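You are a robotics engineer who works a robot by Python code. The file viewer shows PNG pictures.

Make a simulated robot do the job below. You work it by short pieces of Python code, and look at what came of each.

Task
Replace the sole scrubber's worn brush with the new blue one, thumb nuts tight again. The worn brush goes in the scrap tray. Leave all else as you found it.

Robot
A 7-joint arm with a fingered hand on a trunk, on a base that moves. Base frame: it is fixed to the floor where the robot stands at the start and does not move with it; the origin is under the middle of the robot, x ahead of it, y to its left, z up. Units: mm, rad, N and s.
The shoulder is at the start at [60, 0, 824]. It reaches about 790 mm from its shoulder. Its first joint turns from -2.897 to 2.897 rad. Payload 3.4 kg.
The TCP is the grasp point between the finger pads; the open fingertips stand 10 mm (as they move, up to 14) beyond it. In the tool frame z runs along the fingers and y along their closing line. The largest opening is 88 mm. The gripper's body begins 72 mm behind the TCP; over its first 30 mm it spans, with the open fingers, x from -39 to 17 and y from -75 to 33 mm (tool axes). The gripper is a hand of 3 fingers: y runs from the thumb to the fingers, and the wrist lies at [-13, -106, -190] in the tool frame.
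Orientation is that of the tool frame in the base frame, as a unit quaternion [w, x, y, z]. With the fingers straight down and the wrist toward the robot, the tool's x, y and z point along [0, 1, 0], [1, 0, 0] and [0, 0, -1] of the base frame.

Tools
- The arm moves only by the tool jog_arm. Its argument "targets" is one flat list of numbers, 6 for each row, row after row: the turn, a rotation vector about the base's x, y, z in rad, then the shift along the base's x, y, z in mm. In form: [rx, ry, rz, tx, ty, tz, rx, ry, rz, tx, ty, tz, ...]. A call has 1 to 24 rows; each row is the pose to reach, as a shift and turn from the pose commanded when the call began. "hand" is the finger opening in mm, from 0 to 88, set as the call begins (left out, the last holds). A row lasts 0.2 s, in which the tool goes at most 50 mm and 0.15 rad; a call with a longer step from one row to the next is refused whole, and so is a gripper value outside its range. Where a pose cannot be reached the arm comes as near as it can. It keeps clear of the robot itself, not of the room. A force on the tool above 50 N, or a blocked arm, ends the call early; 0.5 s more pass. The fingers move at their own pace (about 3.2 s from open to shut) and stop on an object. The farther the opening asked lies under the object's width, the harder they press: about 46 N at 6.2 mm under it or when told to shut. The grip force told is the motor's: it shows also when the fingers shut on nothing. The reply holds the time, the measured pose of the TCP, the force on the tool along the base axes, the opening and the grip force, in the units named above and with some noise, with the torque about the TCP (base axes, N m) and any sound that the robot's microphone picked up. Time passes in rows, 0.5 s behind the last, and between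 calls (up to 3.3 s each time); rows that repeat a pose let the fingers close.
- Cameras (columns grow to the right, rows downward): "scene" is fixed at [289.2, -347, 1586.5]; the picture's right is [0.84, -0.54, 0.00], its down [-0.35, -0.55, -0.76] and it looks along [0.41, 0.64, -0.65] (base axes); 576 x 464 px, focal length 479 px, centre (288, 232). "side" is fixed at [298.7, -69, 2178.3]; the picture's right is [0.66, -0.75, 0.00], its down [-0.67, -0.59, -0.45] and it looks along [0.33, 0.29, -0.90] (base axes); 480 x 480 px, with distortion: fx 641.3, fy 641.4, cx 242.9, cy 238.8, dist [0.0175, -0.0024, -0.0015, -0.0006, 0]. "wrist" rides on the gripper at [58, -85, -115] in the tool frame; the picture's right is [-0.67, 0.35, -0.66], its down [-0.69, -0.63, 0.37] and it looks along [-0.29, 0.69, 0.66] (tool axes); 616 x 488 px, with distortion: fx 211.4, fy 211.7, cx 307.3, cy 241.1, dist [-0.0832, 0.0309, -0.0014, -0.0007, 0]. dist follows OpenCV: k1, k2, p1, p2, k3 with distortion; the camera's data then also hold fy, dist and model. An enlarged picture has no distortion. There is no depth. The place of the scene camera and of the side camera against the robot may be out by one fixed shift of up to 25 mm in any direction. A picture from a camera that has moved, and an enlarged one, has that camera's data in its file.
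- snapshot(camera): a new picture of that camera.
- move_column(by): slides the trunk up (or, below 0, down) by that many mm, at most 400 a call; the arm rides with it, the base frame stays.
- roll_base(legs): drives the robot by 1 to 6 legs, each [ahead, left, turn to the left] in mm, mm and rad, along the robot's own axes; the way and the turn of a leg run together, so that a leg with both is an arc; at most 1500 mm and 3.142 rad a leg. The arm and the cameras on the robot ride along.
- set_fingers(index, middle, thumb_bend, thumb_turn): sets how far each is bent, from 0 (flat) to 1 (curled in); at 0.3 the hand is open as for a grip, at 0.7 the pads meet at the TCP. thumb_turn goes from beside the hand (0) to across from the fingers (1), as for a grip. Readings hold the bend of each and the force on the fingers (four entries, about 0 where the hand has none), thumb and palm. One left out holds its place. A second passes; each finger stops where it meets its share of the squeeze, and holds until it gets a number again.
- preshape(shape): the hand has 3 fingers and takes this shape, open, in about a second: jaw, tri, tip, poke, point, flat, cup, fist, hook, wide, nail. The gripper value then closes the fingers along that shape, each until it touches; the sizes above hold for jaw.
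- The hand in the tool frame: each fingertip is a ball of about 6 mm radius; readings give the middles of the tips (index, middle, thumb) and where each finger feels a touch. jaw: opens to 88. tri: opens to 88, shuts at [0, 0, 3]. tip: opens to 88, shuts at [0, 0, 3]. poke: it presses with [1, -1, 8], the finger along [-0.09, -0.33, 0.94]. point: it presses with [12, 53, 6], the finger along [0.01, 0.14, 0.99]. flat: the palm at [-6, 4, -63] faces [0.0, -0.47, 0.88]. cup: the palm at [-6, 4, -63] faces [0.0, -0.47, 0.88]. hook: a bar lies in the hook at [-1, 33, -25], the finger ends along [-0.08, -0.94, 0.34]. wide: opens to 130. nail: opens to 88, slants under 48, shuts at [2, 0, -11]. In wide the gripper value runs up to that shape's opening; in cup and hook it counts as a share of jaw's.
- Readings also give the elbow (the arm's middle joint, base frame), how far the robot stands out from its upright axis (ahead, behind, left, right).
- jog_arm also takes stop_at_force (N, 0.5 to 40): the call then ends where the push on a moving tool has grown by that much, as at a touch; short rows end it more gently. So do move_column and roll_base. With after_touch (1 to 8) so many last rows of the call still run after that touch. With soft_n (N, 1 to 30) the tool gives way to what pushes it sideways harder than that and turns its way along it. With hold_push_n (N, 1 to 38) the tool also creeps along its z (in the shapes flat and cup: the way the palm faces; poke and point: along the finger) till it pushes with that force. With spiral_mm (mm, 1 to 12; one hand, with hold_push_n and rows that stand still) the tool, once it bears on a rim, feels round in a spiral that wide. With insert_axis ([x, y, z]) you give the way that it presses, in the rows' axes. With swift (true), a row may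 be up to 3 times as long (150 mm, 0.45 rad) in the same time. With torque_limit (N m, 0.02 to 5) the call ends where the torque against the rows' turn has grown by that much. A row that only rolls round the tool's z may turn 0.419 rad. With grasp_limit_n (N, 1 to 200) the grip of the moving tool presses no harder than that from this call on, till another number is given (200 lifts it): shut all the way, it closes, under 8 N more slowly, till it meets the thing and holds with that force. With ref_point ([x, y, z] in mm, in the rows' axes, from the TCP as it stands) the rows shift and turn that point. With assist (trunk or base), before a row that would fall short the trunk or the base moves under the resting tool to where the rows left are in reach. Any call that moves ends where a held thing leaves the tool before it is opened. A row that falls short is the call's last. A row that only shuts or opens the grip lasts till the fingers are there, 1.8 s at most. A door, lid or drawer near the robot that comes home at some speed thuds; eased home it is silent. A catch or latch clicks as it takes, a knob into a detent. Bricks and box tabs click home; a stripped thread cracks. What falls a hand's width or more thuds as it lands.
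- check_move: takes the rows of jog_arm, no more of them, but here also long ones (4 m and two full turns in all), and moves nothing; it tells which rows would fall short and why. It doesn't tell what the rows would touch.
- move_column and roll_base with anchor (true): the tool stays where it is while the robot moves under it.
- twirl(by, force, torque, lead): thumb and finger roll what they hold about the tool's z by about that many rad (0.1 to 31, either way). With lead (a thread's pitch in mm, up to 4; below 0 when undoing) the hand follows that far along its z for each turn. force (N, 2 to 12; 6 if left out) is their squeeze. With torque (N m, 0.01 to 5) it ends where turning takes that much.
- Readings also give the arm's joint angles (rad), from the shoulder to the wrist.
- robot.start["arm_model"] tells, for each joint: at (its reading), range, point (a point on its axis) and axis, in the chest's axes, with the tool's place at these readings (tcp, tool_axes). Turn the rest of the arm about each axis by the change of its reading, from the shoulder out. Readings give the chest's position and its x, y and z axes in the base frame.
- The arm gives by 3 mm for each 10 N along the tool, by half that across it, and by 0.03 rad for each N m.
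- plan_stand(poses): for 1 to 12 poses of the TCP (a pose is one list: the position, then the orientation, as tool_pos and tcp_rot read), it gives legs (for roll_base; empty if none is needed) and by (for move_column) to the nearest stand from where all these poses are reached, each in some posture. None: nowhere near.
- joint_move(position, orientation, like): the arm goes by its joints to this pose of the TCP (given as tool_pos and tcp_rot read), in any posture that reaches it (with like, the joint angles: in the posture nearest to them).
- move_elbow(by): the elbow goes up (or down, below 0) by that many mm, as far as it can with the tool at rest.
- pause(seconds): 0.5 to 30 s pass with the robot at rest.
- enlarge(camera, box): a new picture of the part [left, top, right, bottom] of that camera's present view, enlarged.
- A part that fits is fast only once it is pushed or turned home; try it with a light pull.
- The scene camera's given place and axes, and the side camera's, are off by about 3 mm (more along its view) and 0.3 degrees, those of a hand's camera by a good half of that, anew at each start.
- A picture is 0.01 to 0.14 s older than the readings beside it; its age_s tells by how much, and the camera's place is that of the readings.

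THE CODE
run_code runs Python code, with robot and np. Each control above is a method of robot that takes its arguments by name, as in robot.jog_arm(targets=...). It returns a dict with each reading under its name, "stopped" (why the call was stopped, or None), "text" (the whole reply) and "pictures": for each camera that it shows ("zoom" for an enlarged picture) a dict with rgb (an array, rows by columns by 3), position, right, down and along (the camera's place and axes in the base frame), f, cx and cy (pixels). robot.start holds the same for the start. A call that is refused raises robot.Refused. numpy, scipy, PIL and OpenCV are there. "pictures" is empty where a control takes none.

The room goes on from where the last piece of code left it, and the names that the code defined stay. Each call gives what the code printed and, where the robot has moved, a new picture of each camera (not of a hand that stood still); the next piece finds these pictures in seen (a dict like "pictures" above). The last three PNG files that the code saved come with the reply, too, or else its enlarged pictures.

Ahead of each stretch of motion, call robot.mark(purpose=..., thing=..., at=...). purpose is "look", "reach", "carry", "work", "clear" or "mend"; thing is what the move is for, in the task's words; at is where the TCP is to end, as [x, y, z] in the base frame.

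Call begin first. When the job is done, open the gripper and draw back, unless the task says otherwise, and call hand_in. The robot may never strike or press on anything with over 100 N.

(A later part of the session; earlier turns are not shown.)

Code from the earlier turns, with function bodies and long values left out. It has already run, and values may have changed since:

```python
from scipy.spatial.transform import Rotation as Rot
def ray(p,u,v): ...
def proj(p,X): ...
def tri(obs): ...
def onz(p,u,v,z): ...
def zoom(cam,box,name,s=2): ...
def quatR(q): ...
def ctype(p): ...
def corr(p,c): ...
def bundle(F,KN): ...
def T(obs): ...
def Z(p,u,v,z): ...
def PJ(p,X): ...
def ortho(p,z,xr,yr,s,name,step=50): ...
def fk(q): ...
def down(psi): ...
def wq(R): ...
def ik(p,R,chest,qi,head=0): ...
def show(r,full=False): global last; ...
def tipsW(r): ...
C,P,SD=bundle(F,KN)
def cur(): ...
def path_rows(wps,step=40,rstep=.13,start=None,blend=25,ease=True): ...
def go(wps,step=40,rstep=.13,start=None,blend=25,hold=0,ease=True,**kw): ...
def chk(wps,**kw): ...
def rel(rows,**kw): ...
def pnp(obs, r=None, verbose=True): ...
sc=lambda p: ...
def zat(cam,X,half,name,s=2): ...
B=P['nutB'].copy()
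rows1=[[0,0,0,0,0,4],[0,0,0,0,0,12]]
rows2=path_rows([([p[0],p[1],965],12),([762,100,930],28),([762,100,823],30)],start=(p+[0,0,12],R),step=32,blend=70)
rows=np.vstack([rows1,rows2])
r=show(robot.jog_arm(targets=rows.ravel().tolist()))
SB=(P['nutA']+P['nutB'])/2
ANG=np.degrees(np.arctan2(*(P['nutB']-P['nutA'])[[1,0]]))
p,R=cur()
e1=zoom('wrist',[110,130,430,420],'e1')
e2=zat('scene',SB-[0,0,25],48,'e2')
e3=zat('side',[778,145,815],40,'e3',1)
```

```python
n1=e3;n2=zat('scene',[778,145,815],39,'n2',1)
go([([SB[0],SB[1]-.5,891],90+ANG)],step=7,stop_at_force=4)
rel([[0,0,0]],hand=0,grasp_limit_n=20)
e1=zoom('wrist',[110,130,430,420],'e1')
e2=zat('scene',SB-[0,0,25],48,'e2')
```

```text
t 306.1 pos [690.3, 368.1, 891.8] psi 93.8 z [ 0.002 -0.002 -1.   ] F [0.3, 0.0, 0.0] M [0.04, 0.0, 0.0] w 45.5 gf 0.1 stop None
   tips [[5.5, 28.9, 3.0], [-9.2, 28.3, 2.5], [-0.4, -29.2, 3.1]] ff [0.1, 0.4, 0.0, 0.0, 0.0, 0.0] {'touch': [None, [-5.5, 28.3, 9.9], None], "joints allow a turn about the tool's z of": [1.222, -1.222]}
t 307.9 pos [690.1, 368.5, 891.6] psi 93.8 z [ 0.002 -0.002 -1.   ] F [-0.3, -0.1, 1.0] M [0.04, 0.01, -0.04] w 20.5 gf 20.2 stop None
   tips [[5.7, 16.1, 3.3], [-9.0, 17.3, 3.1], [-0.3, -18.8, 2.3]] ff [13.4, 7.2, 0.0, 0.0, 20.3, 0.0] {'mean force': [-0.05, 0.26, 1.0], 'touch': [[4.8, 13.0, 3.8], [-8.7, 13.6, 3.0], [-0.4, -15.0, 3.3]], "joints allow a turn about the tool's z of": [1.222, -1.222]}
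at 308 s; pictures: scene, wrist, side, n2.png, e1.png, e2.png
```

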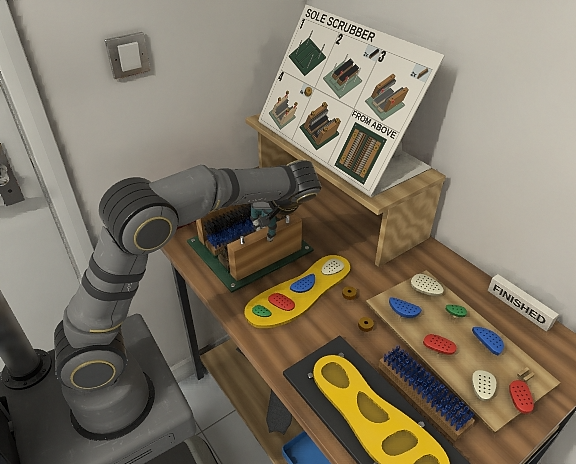

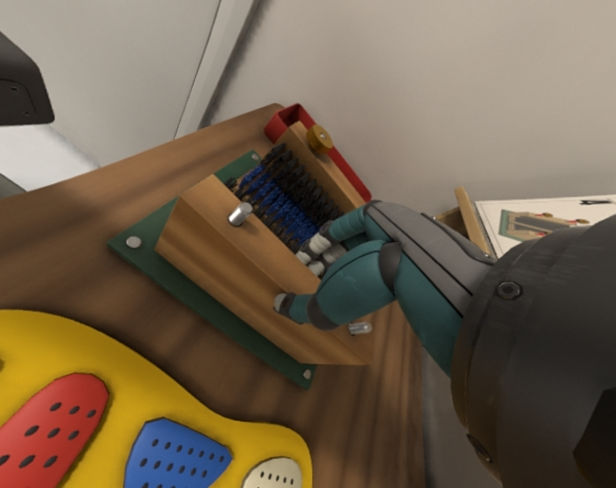

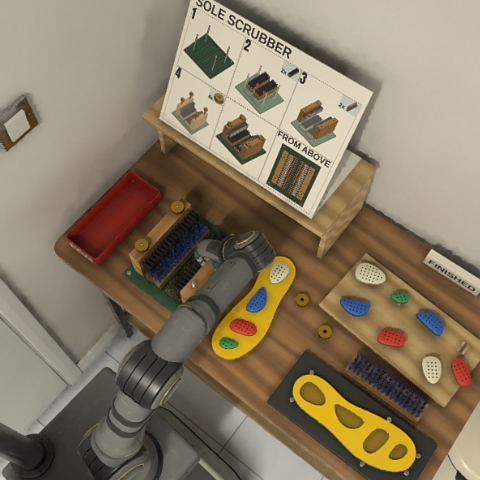

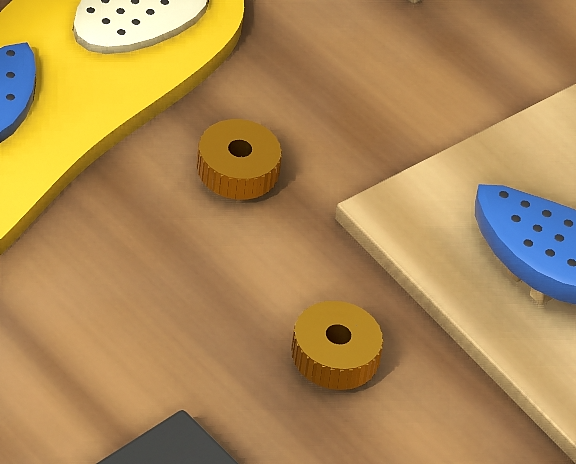

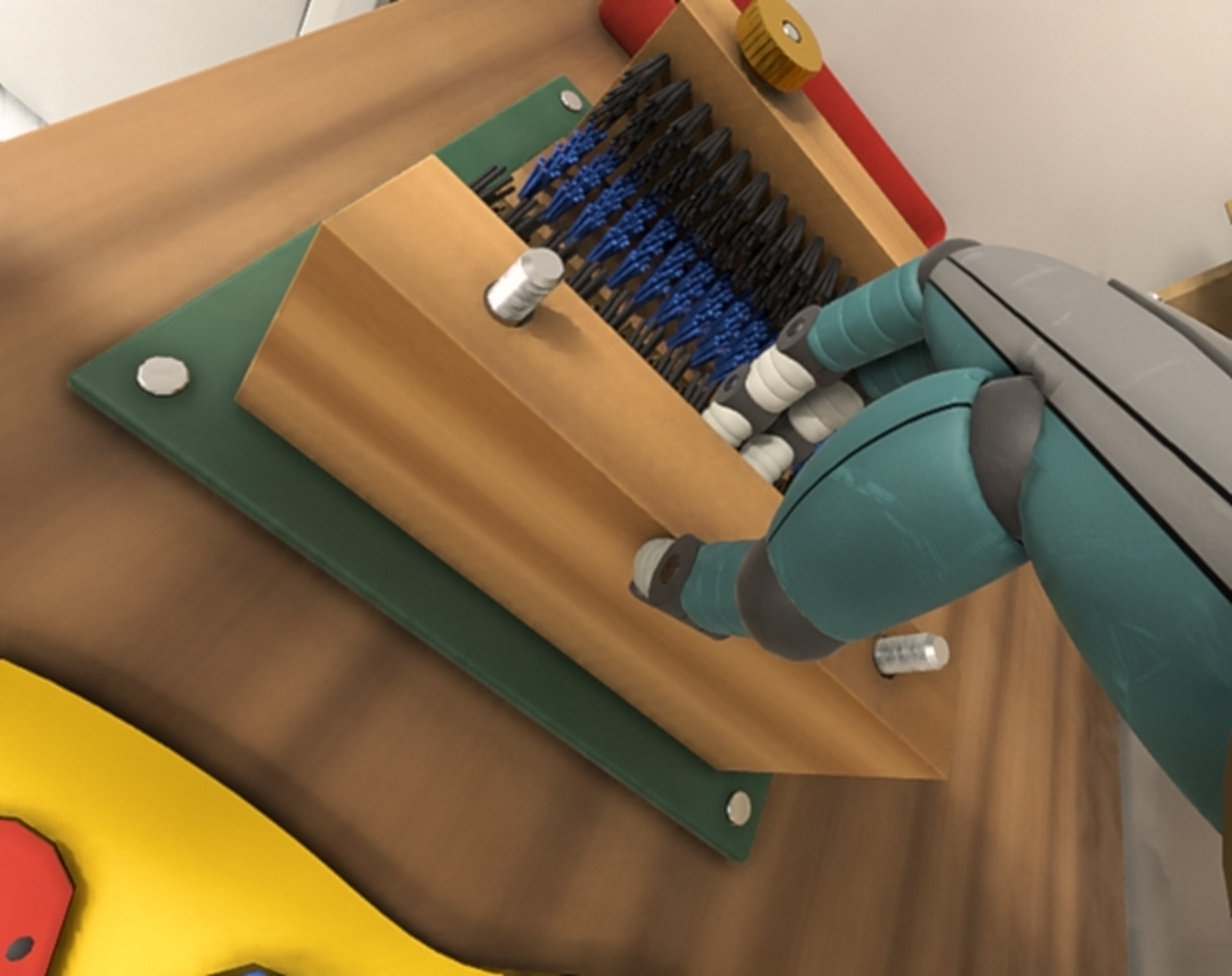

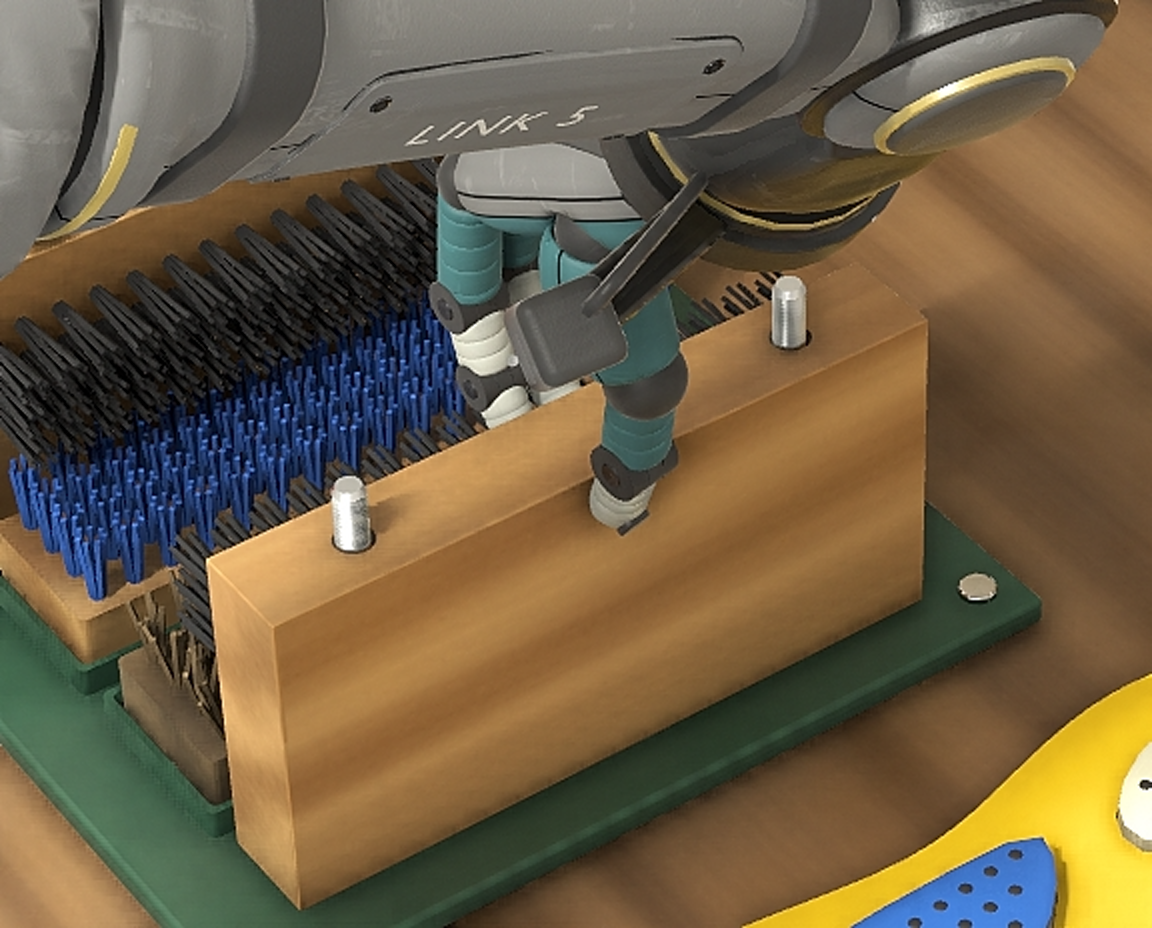

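```python
G0=(e1,e2,dict(last))
robot.mark(purpose='carry',thing='side brush',at=[648,143,884])
rel([[0,0,5*i] for i in range(1,24)],stop_at_force=12)
e1=zoom('wrist',[110,130,430,420],'e1')
e2=zat('scene',SB+[0,0,20],62,'e2')
G1=(e1,e2,dict(last))
```

```text
t 313.1 pos [689.9, 369.4, 1006.6] psi 93.8 z [ 0.002 -0.002 -1.   ] F [0.5, 0.6, -3.4] M [0.0, 0.02, 0.0] w 19.9 gf 19.6 stop None
   tips [[5.7, 16.1, 3.3], [-8.4, 16.0, 2.7], [-0.1, -19.2, 3.0]] ff [12.6, 7.1, 0.0, 0.1, 19.7, 0.0] {'touch': [[5.3, 13.0, 2.4], [-9.4, 13.3, 2.9], [0.0, -15.2, 3.0]], "joints allow a turn about the tool's z of": [3.142, -0.524]}
at 313 s; pictures: scene, wrist, side, e1.png, e2.png
```

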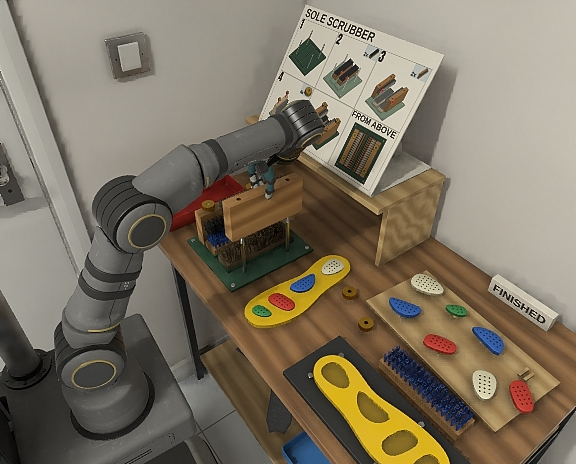

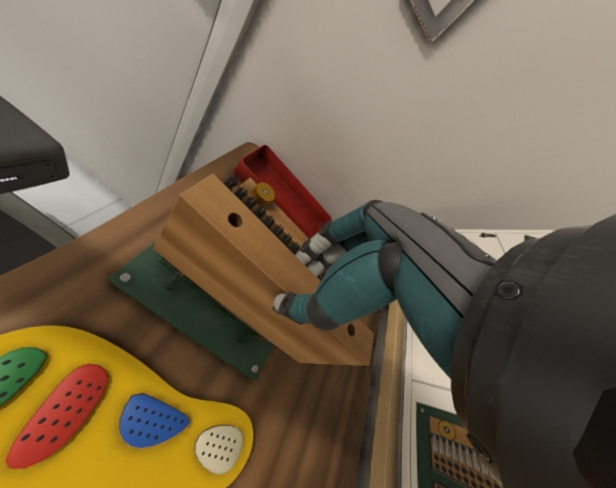

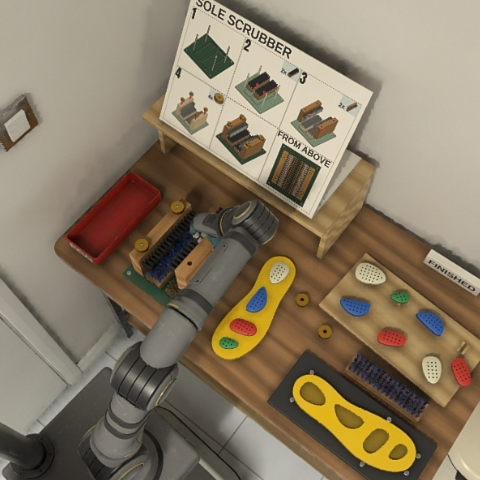

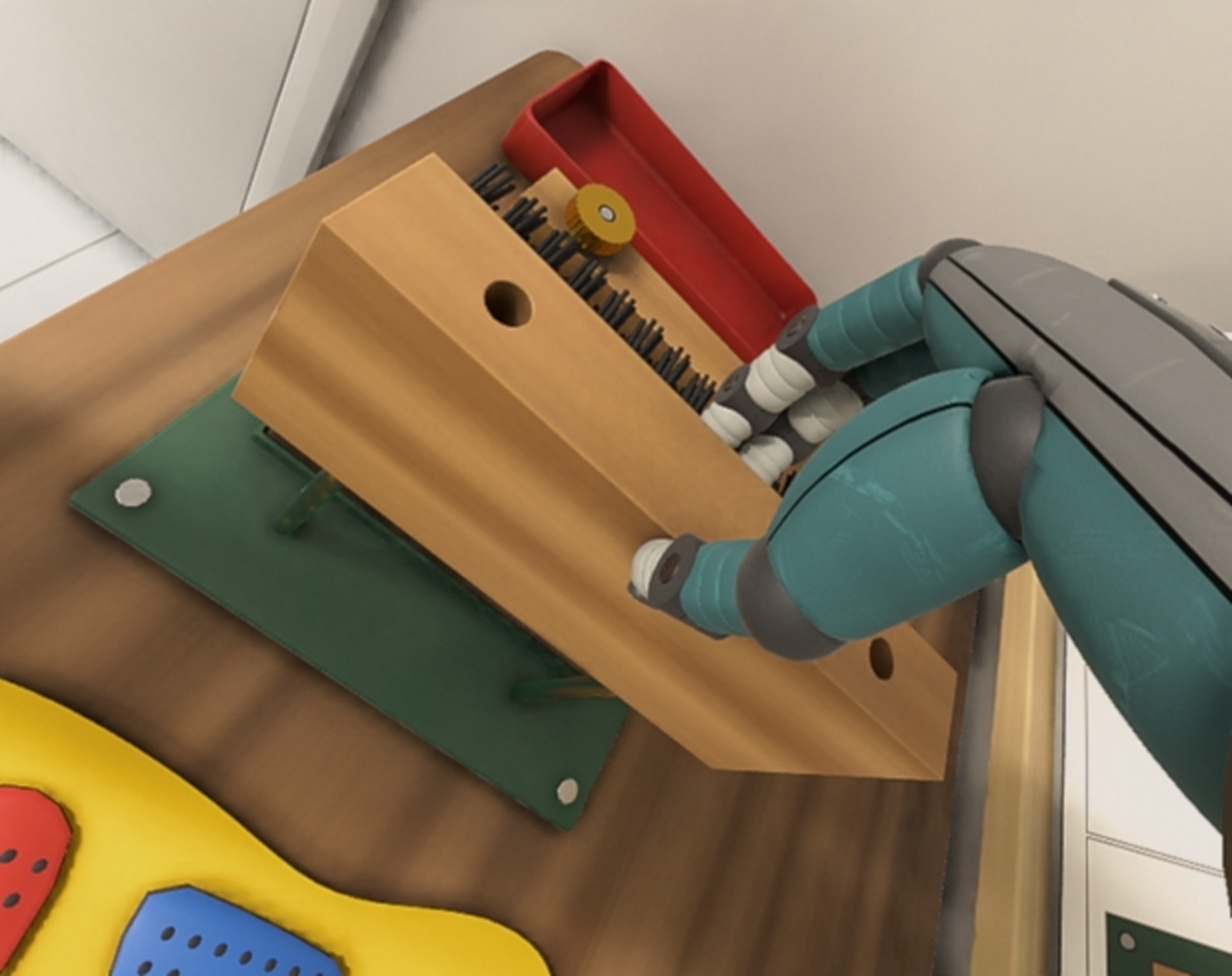

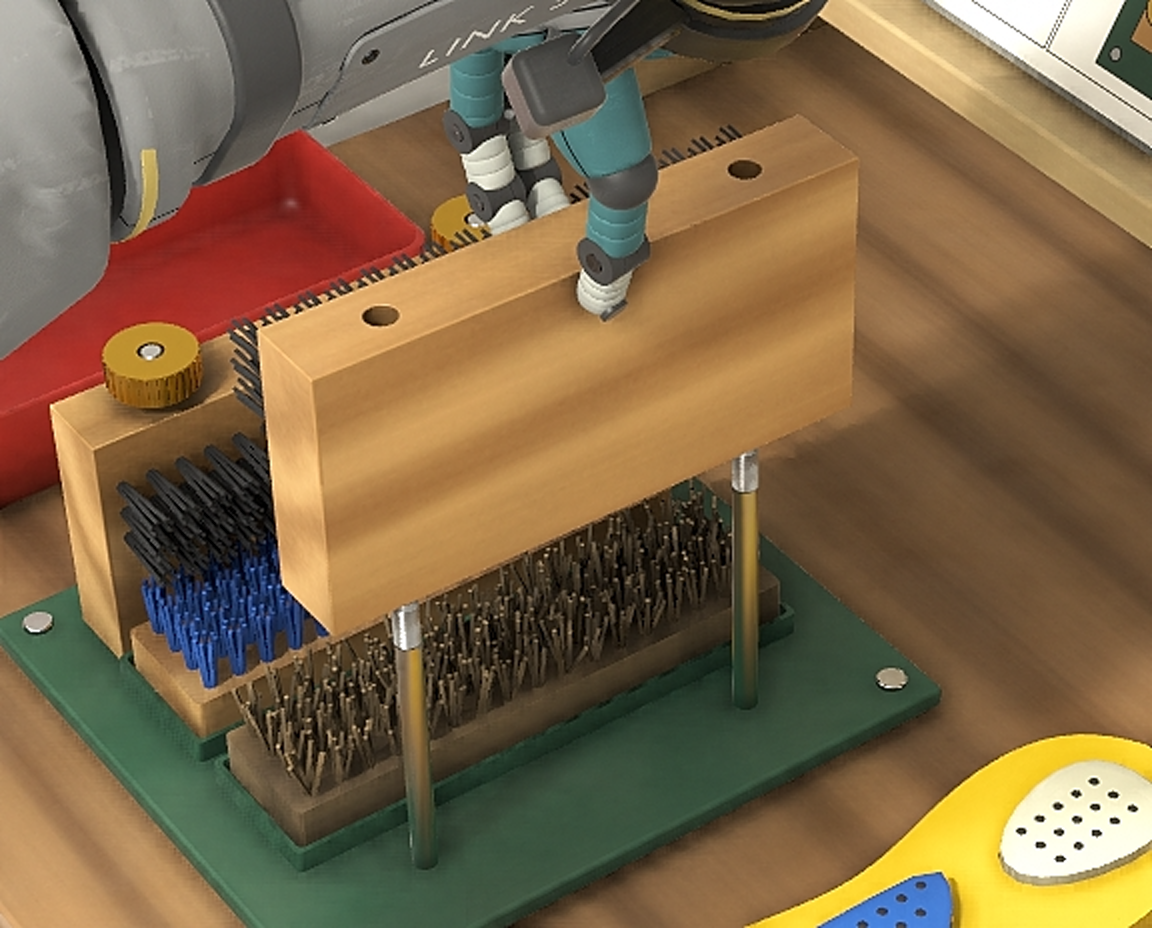

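```python
p,R=cur()
wps=[([p[0],p[1]-25,1012],None),([648,143,985],90+ANG),([648,143,893],90+ANG)]
chk(wps,step=28,blend=60)
r=go(wps,step=28,blend=60)
if not r['stopped']:
    rel([[0,0,-2*i] for i in range(1,9)],stop_at_force=4)
e1=zoom('wrist',[110,130,430,420],'e1',1)
f1=zoom('side',[130,205,255,330],'f1')
f2=zoom('scene',[190,185,315,290],'f2')
```

```text
13 every row is in reach
fingertips at the last pose, as now bent (base frame): [[642.0, 157.0, 890.0], [656.0, 158.0, 890.0], [649.0, 123.0, 890.0]]
t 316.4 pos [649.4, 140.0, 893.6] psi 93.8 z [-0.002  0.004 -1.   ] F [-1.0, -0.1, -4.0] M [0.0, -0.01, -0.02] w 19.5 gf 20.0 stop None
   tips [[4.9, 15.8, 3.0], [-8.4, 16.0, 2.7], [1.9, -19.5, 3.3]] ff [12.4, 7.0, 0.0, 0.0, 19.4, 0.0] {'touch': [[5.2, 12.7, 3.2], [-8.9, 11.6, 2.4], [1.1, -14.6, 3.3]], "joints allow a turn about the tool's z of": [4.538, -1.222]}
t 318.3 pos [647.7, 140.1, 883.6] psi 93.7 z [-0.002  0.006 -1.   ] F [0.5, 0.2, -2.2] M [-0.01, 0.03, -0.02] w 19.5 gf 20.0 stop stopped in row 7: the force on the tool changed by as much as was asked; the commanded pose now lies on the row's line, as far along as the tool got
   tips [[4.9, 15.8, 3.0], [-8.4, 16.0, 2.7], [0.6, -18.4, 3.2]] ff [12.3, 8.2, 0.0, 0.0, 20.7, 0.0] {'touch': [[3.9, 12.7, 3.6], [-9.1, 13.6, 3.0], [0.4, -14.7, 3.3]], "joints allow a turn about the tool's z of": [4.538, -1.396], 'stopped in row 7': "the force on the tool changed by as much as was asked; the commanded pose now lies on the row's line, as far along as the tool got"}
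at 318 s; pictures: scene, wrist, side, e1.png, f1.png, f2.png
```

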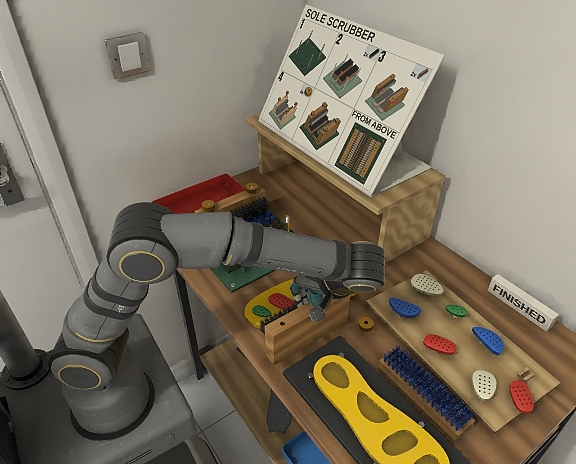

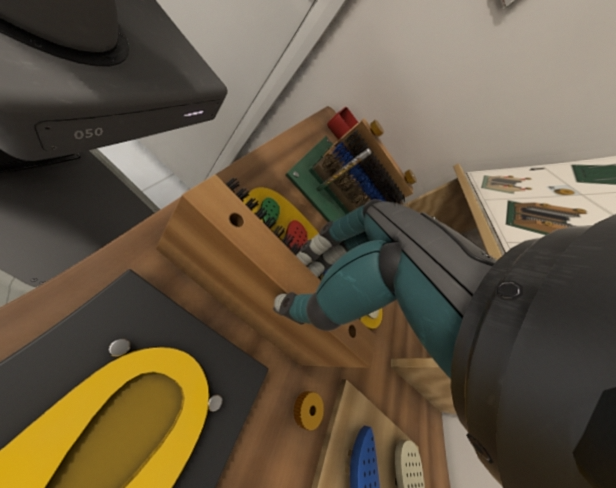

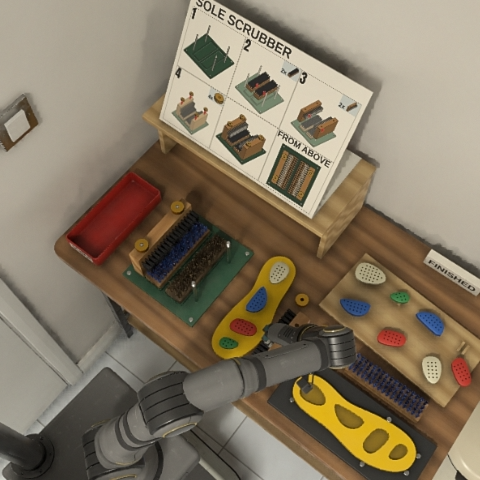

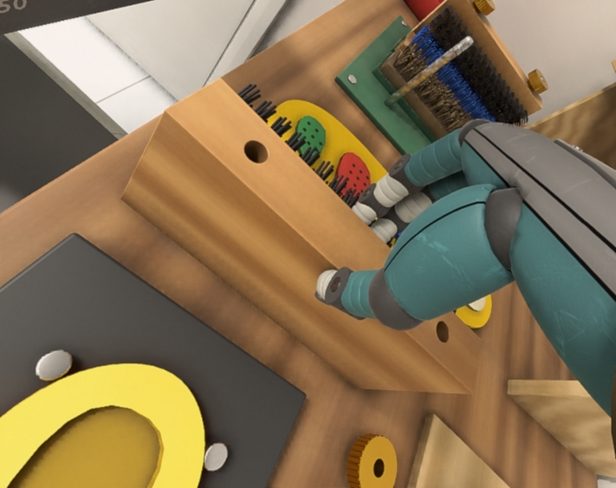

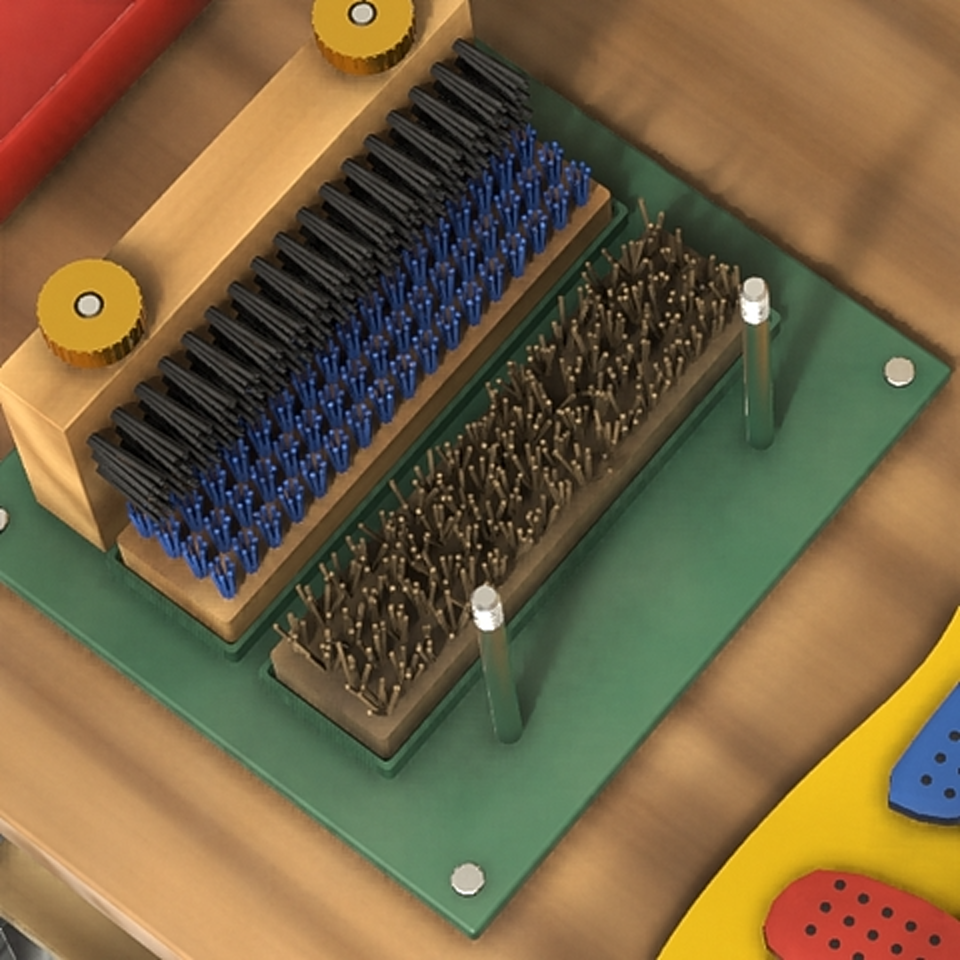

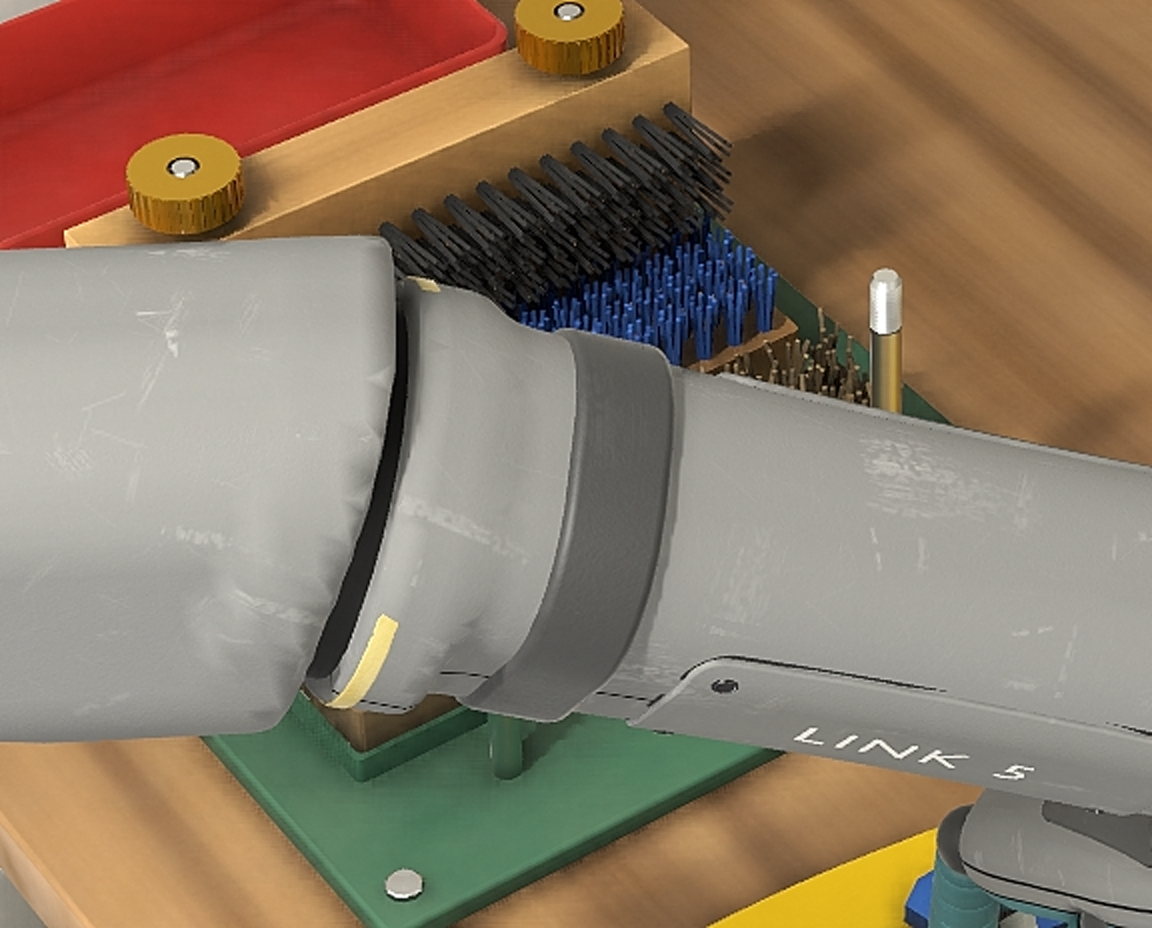

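```python
O=(P['nutA']+P['nutB']+P['nutC']+P['nutD'])/4
U=np.array([np.cos(np.radians(ANG)),np.sin(np.radians(ANG)),0]);V=np.array([-U[1],U[0],0])
def loc(X): X=np.array(X,float);return np.array([(X-O)@U,(X-O)@V,X[2]]).round(1)
def wor(u,v,z): X=O+u*U+v*V;X[2]=z;return X
g=G1[1]
for n,o in {'rim no':[(f1,387,768),(g,301,852),(f2,358,762)],'rim ni':[(f1,261,670),(g,215,765)],'rim fo':[(f1,782,314),(g,795,610)],'wood no':[(f1,381,735),(g,298,808)],'wood ni':[(f1,270,655),(g,227,737)],'Lrim ni':[(f1,233,652),(g,200,745)],'Lrim fi':[(f1,628,208)]}.items():
    if len(o)>1: X,e=T(o);print(n,loc(X),e)
    else: print(n,loc(Z(*o[0],816)))
SBpose=cur()
robot.mark(purpose='clear',thing='side brush',at=[648,140,884])
rel([[0,0,0]],hand=52)
def tilt(a): return Rot.from_rotvec(U*np.radians(a))*down(90+ANG)
RT=tilt(4);print(RT.apply([0,1,0]))
W=wor(0,-33.5,868)
robot.mark(purpose='reach',thing='worn brush',at=wor(0,-33.5,827).tolist())
p,R=cur()
go([([p[0],p[1],965],None),([W[0],W[1],965],RT),(W,RT)],step=32,blend=45)
print([loc(t) for t in tipsW(last)])
e1=zoom('wrist',[190,160,390,350],'e1')
e2=zat('scene',wor(0,-30,850),48,'e2')
```

```text
rim no [-92.1 -54.1 815.7] [0.3, 0.7, 0.4]
rim ni [-91.7  -4.  814.2] [0.6, 0.6]
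rim fo [ 93.8 -54.9 817.5] [0.1, 0.1]
wood no [-89.  -50.5 830.1] [0.0, 0.0]
wood ni [-88.9  -7.6 826.8] [0.1, 0.1]
Lrim ni [-92.    5.7 815.2] [0.1, 0.1]
Lrim fi [ 94.1   5.7 816. ]
t 320.0 pos [647.1, 141.3, 884.2] psi 93.7 z [-0.002  0.006 -1.   ] F [-0.1, 0.3, -0.5] M [0.04, 0.03, 0.0] w 53.4 gf 0.0 stop None
   tips [[4.7, 31.7, 2.9], [-8.9, 32.0, 4.6], [0.2, -32.9, 3.2]] ff [0.0, 0.4, 0.1, 0.1, 0.0, 0.0] {'mean force': [0.4, 0.15, 0.11], 'touch': [None, [-6.9, 32.7, 10.5], None], "joints allow a turn about the tool's z of": [4.538, -1.396]}
[-0.067  0.995  0.07 ]
t 323.6 pos [688.0, 410.9, 866.1] psi 93.7 z [-0.004  0.064 -0.998] F [0.2, 0.2, -0.4] M [0.0, -0.01, -0.01] w 52.8 gf 0.1 stop None
   tips [[4.7, 31.7, 2.9], [-8.7, 32.4, 3.3], [0.2, -32.9, 3.2]] ff [0.1, 0.1, 0.0, 0.0, 0.1, 0.1] {"joints allow a turn about the tool's z of": [1.047, -1.396]}
[array([ -3.4,   1.5, 865.2]), array([ 10. ,   2.2, 864.9]), array([  0.8, -63. , 860.8])]
at 324 s; pictures: scene, wrist, side, e1.png, e2.png
```

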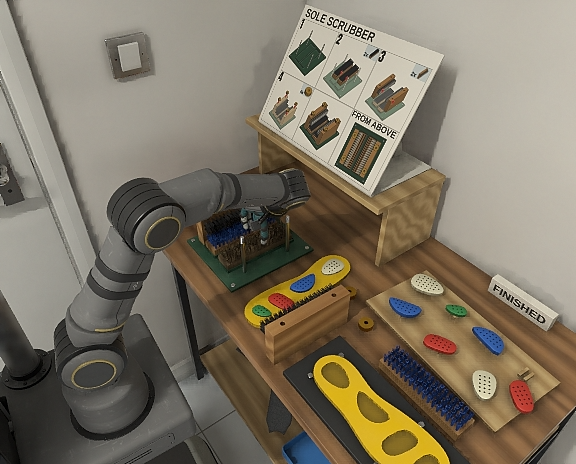

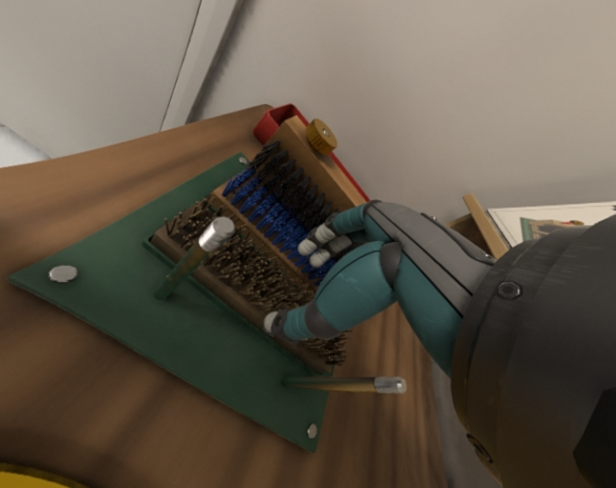

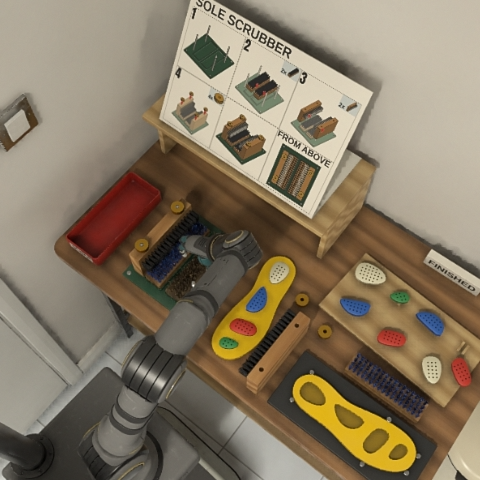

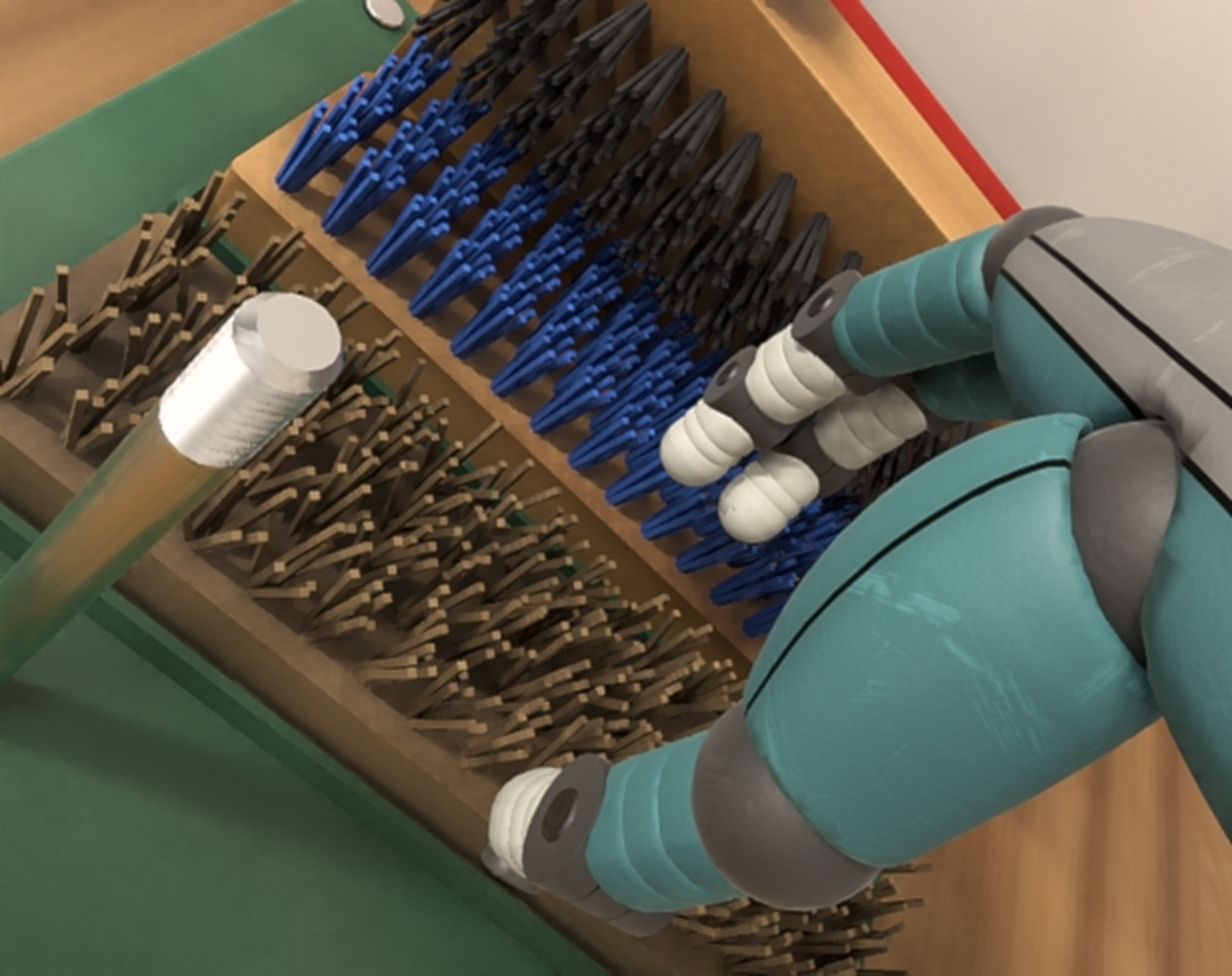

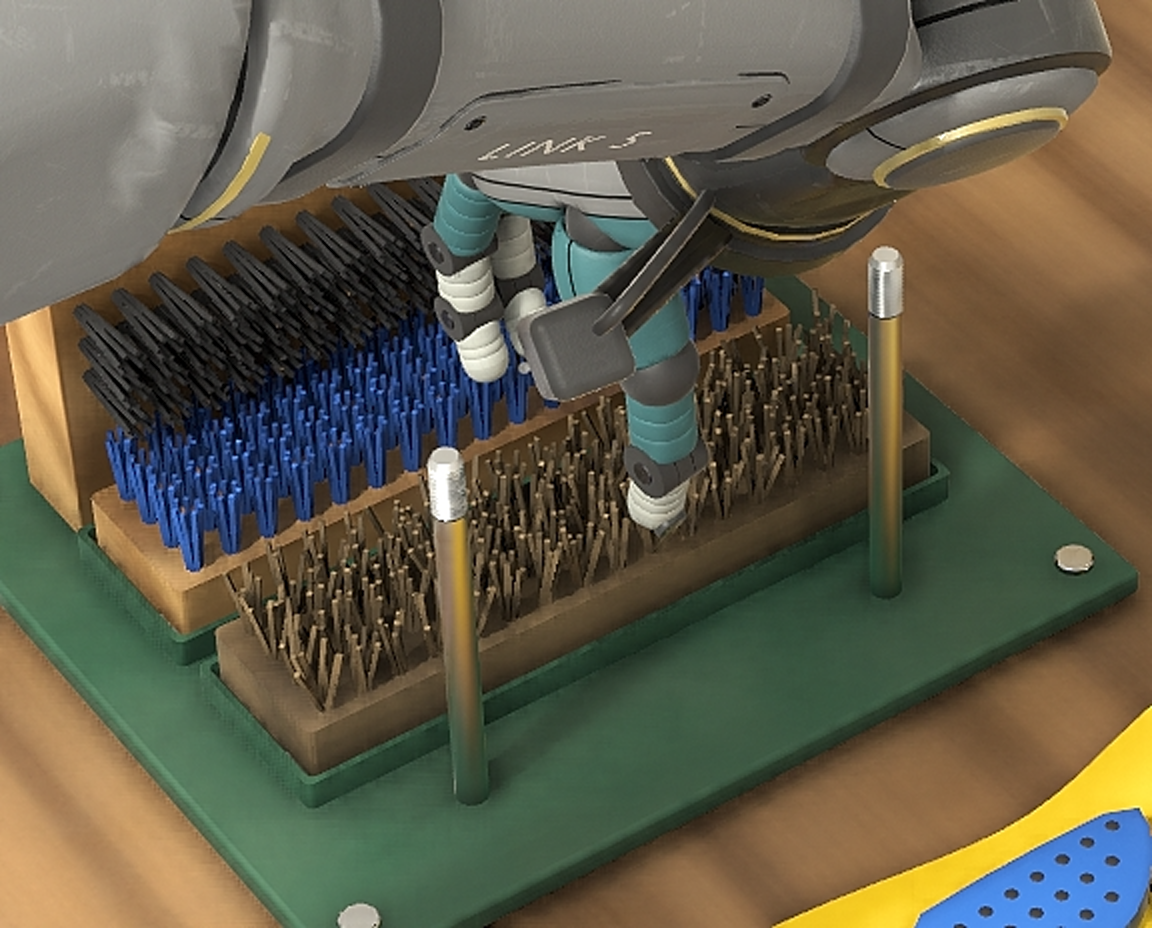

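```python
def line(d,n,**kw):
    d=np.array(d,float);return rel([list(d*(i+1)/n) for i in range(n)],**kw)
def ltips(): t=[loc(t) for t in tipsW(last)];print('tcp',loc(last['tool_pos']),'tips',t);return np.array(t)
r=line(-2*V-1*U+[0,0,-20],4,stop_at_force=4);t=ltips()
if not r['stopped']:
    dv=-0.8-t[:2,1].mean()
    r=rel([list(dv*V*min(1,(i+1)/2)+[0,0,(825.5-t[:2,2].mean())*(i+1)/7]) for i in range(7)],stop_at_force=4);t=ltips()
e1=zoom('wrist',[190,160,390,350],'e1')
e2=zat('scene',wor(0,-30,850),48,'e2')
```

```text
t 325.0 pos [687.2, 406.8, 846.9] psi 93.7 z [-0.004  0.064 -0.998] F [0.2, 0.3, 0.5] M [0.0, 0.02, -0.01] w 52.8 gf 0.1 stop None
   tips [[4.7, 31.7, 2.9], [-8.7, 32.4, 3.3], [0.2, -32.9, 3.2]] ff [0.0, 0.0, 0.1, 0.0, 0.0, 0.1] {"joints allow a turn about the tool's z of": [1.047, -1.571]}
tcp [  0.1 -34.4 846.9] tips [array([ -4.5,  -2.5, 846. ]), array([  8.9,  -1.9, 845.7]), array([ -0.2, -67. , 841.6])]
t 326.2 pos [686.9, 406.5, 842.9] psi 93.8 z [-0.002  0.064 -0.998] F [0.6, -1.4, 1.2] M [0.12, 0.0, -0.02] w 52.6 gf 0.0 stop stopped in row 3: the force on the tool changed by as much as was asked; the commanded pose now lies on the row's line, as far along as the tool got
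   tips [[4.7, 31.7, 2.9], [-8.7, 32.4, 3.3], [0.2, -32.9, 3.2]] ff [0.0, 2.1, 0.0, 0.1, 0.0, 0.0] {'touch': [None, [-8.7, 44.2, -0.8], None], "joints allow a turn about the tool's z of": [1.047, -1.571], 'stopped in row 3': "the force on the tool changed by as much as was asked; the commanded pose now lies on the row's line, as far along as the tool got"}
tcp [ -0.2 -34.7 842.9] tips [array([ -4.9,  -2.8, 842. ]), array([  8.5,  -2.1, 841.7]), array([ -0.5, -67.3, 837.6])]
at 326 s; pictures: scene, wrist, side, e1.png, e2.png
```

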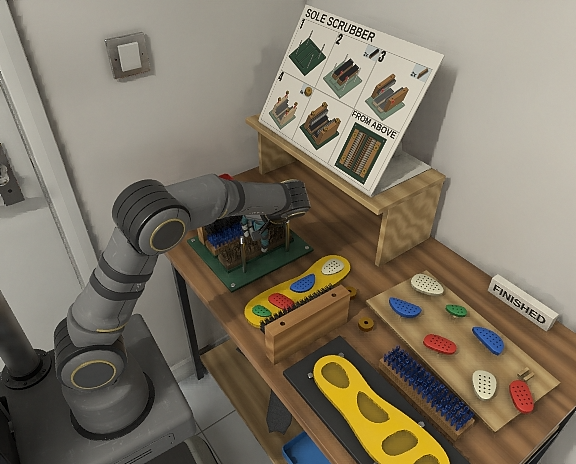

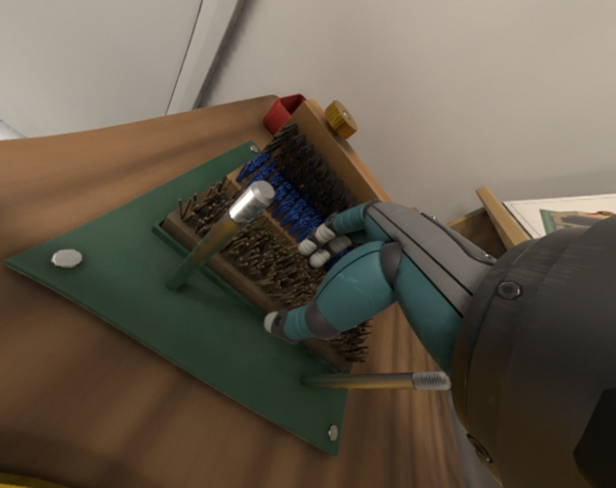

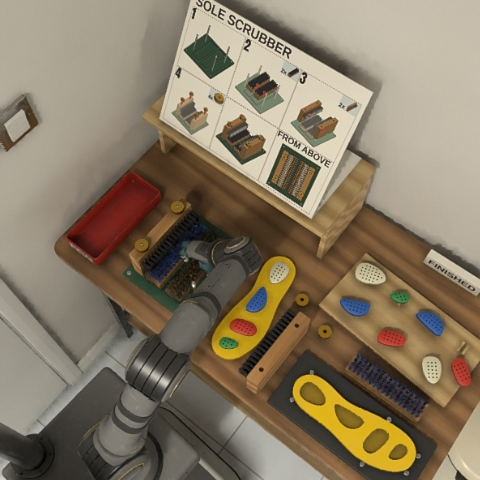

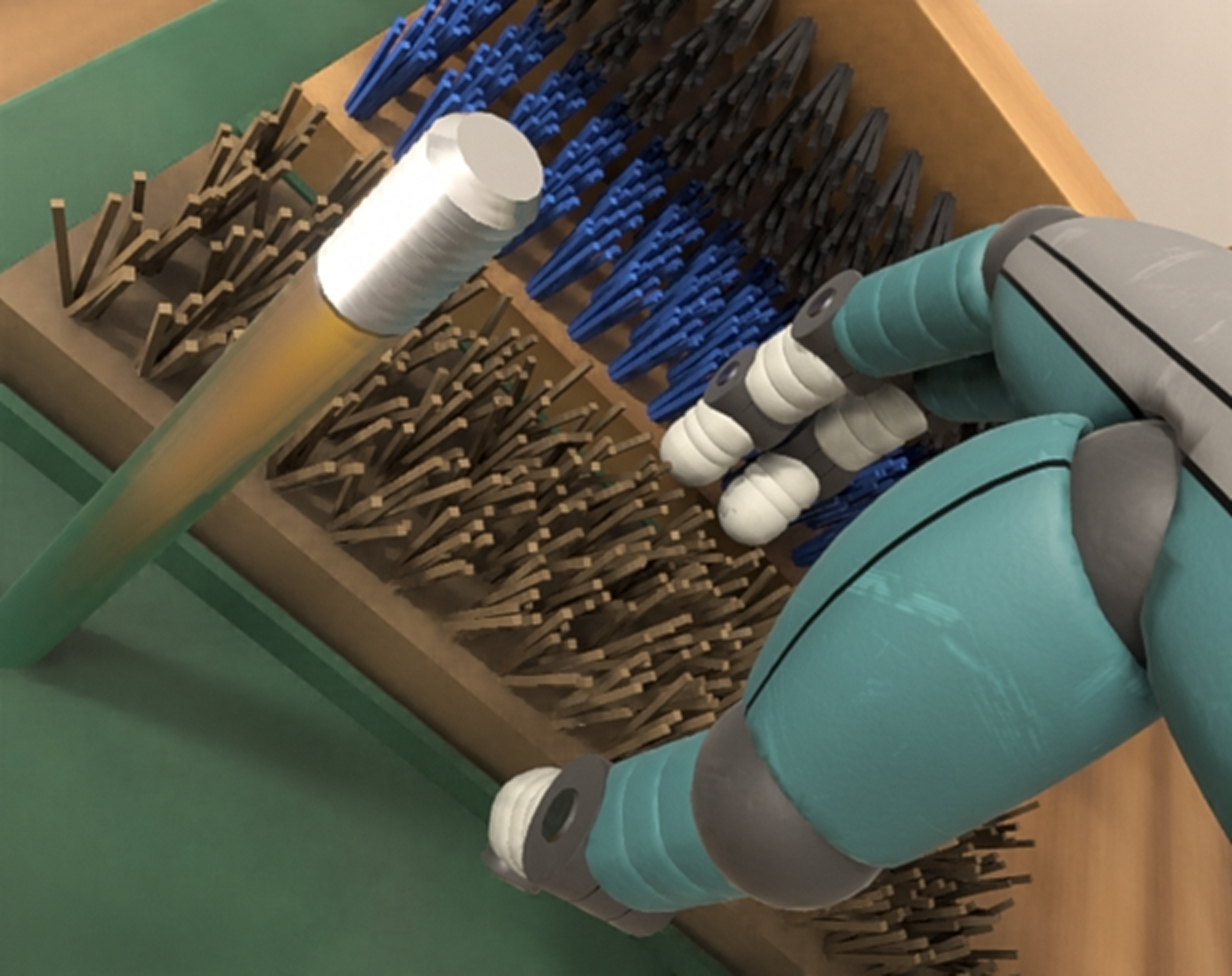

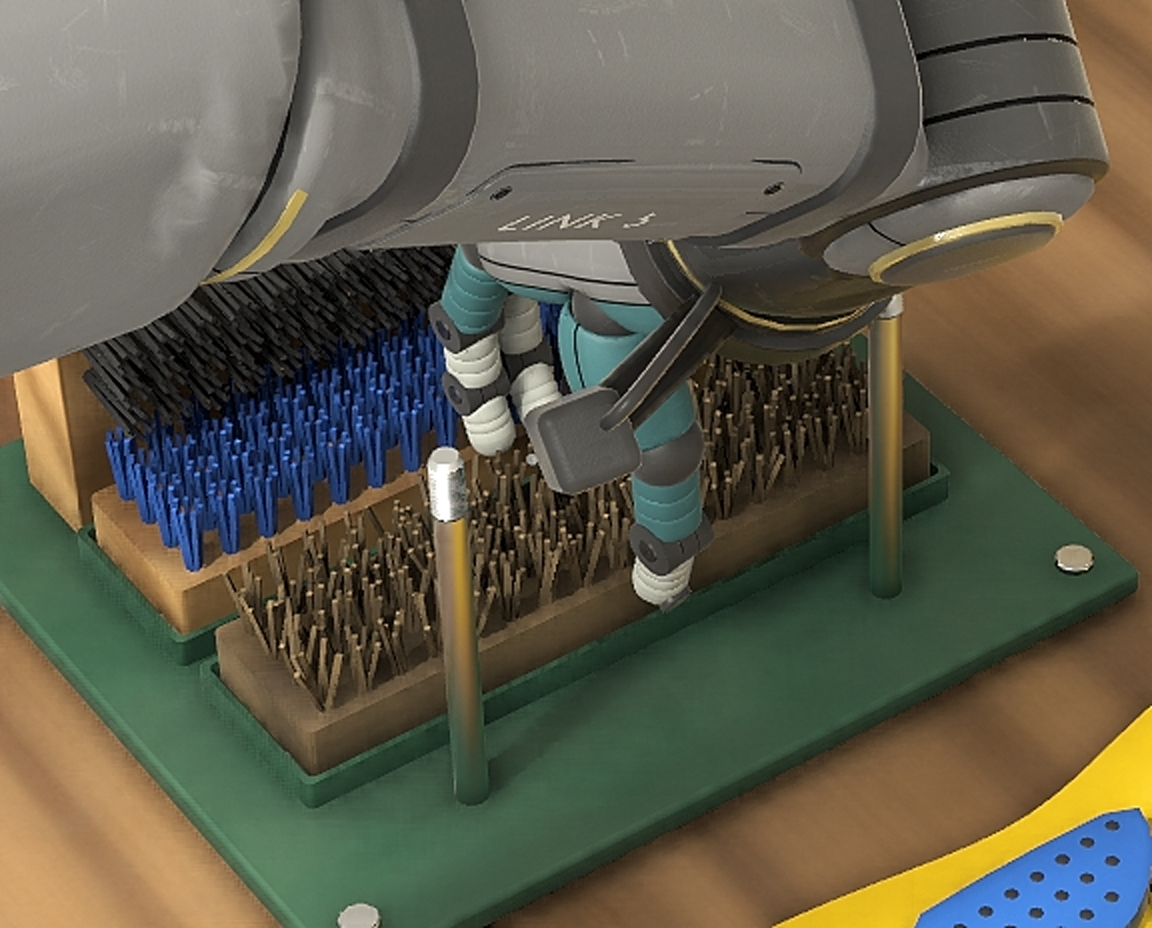

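```python
p,R=cur()
ft=np.mean(tipsW(last)[:2],axis=0)
rows=[list(U*np.radians(5)*min(1,(i+1)/3))+list(-1.0*V*min(1,(i+1)/2)+[0,0,-1.5*i]) for i in range(7)]
r=rel(rows,stop_at_force=4,ref_point=(ft-p).tolist());t=ltips()
e1=zoom('wrist',[190,160,390,350],'e1')
e2=zat('scene',wor(0,-30,850),48,'e2')
```

```text
t 328.0 pos [687.1, 407.2, 838.4] psi 93.7 z [-0.013  0.155 -0.988] F [0.1, -0.2, 0.4] M [-0.01, 0.0, 0.0] w 52.3 gf 0.0 stop stopped in row 7: the force on the tool changed by as much as was asked; the commanded pose now lies on the row's line, as far along as the tool got
   tips [[4.7, 31.7, 2.9], [-8.2, 31.2, 3.1], [0.2, -32.9, 3.2]] ff [0.0, 0.7, 0.0, 0.0, 0.0, 0.0] {'touch': [None, [-9.5, 45.9, -2.1], None], "joints allow a turn about the tool's z of": [1.222, -1.92], 'stopped in row 7': "the force on the tool changed by as much as was asked; the commanded pose now lies on the row's line, as far along as the tool got"}
tcp [  0.  -34.  838.4] tips [array([ -4.6,  -2.2, 840.5]), array([  8.3,  -2.7, 840.2]), array([ -0.3, -66. , 830.1])]
at 328 s; pictures: scene, wrist, side, e1.png, e2.png
```

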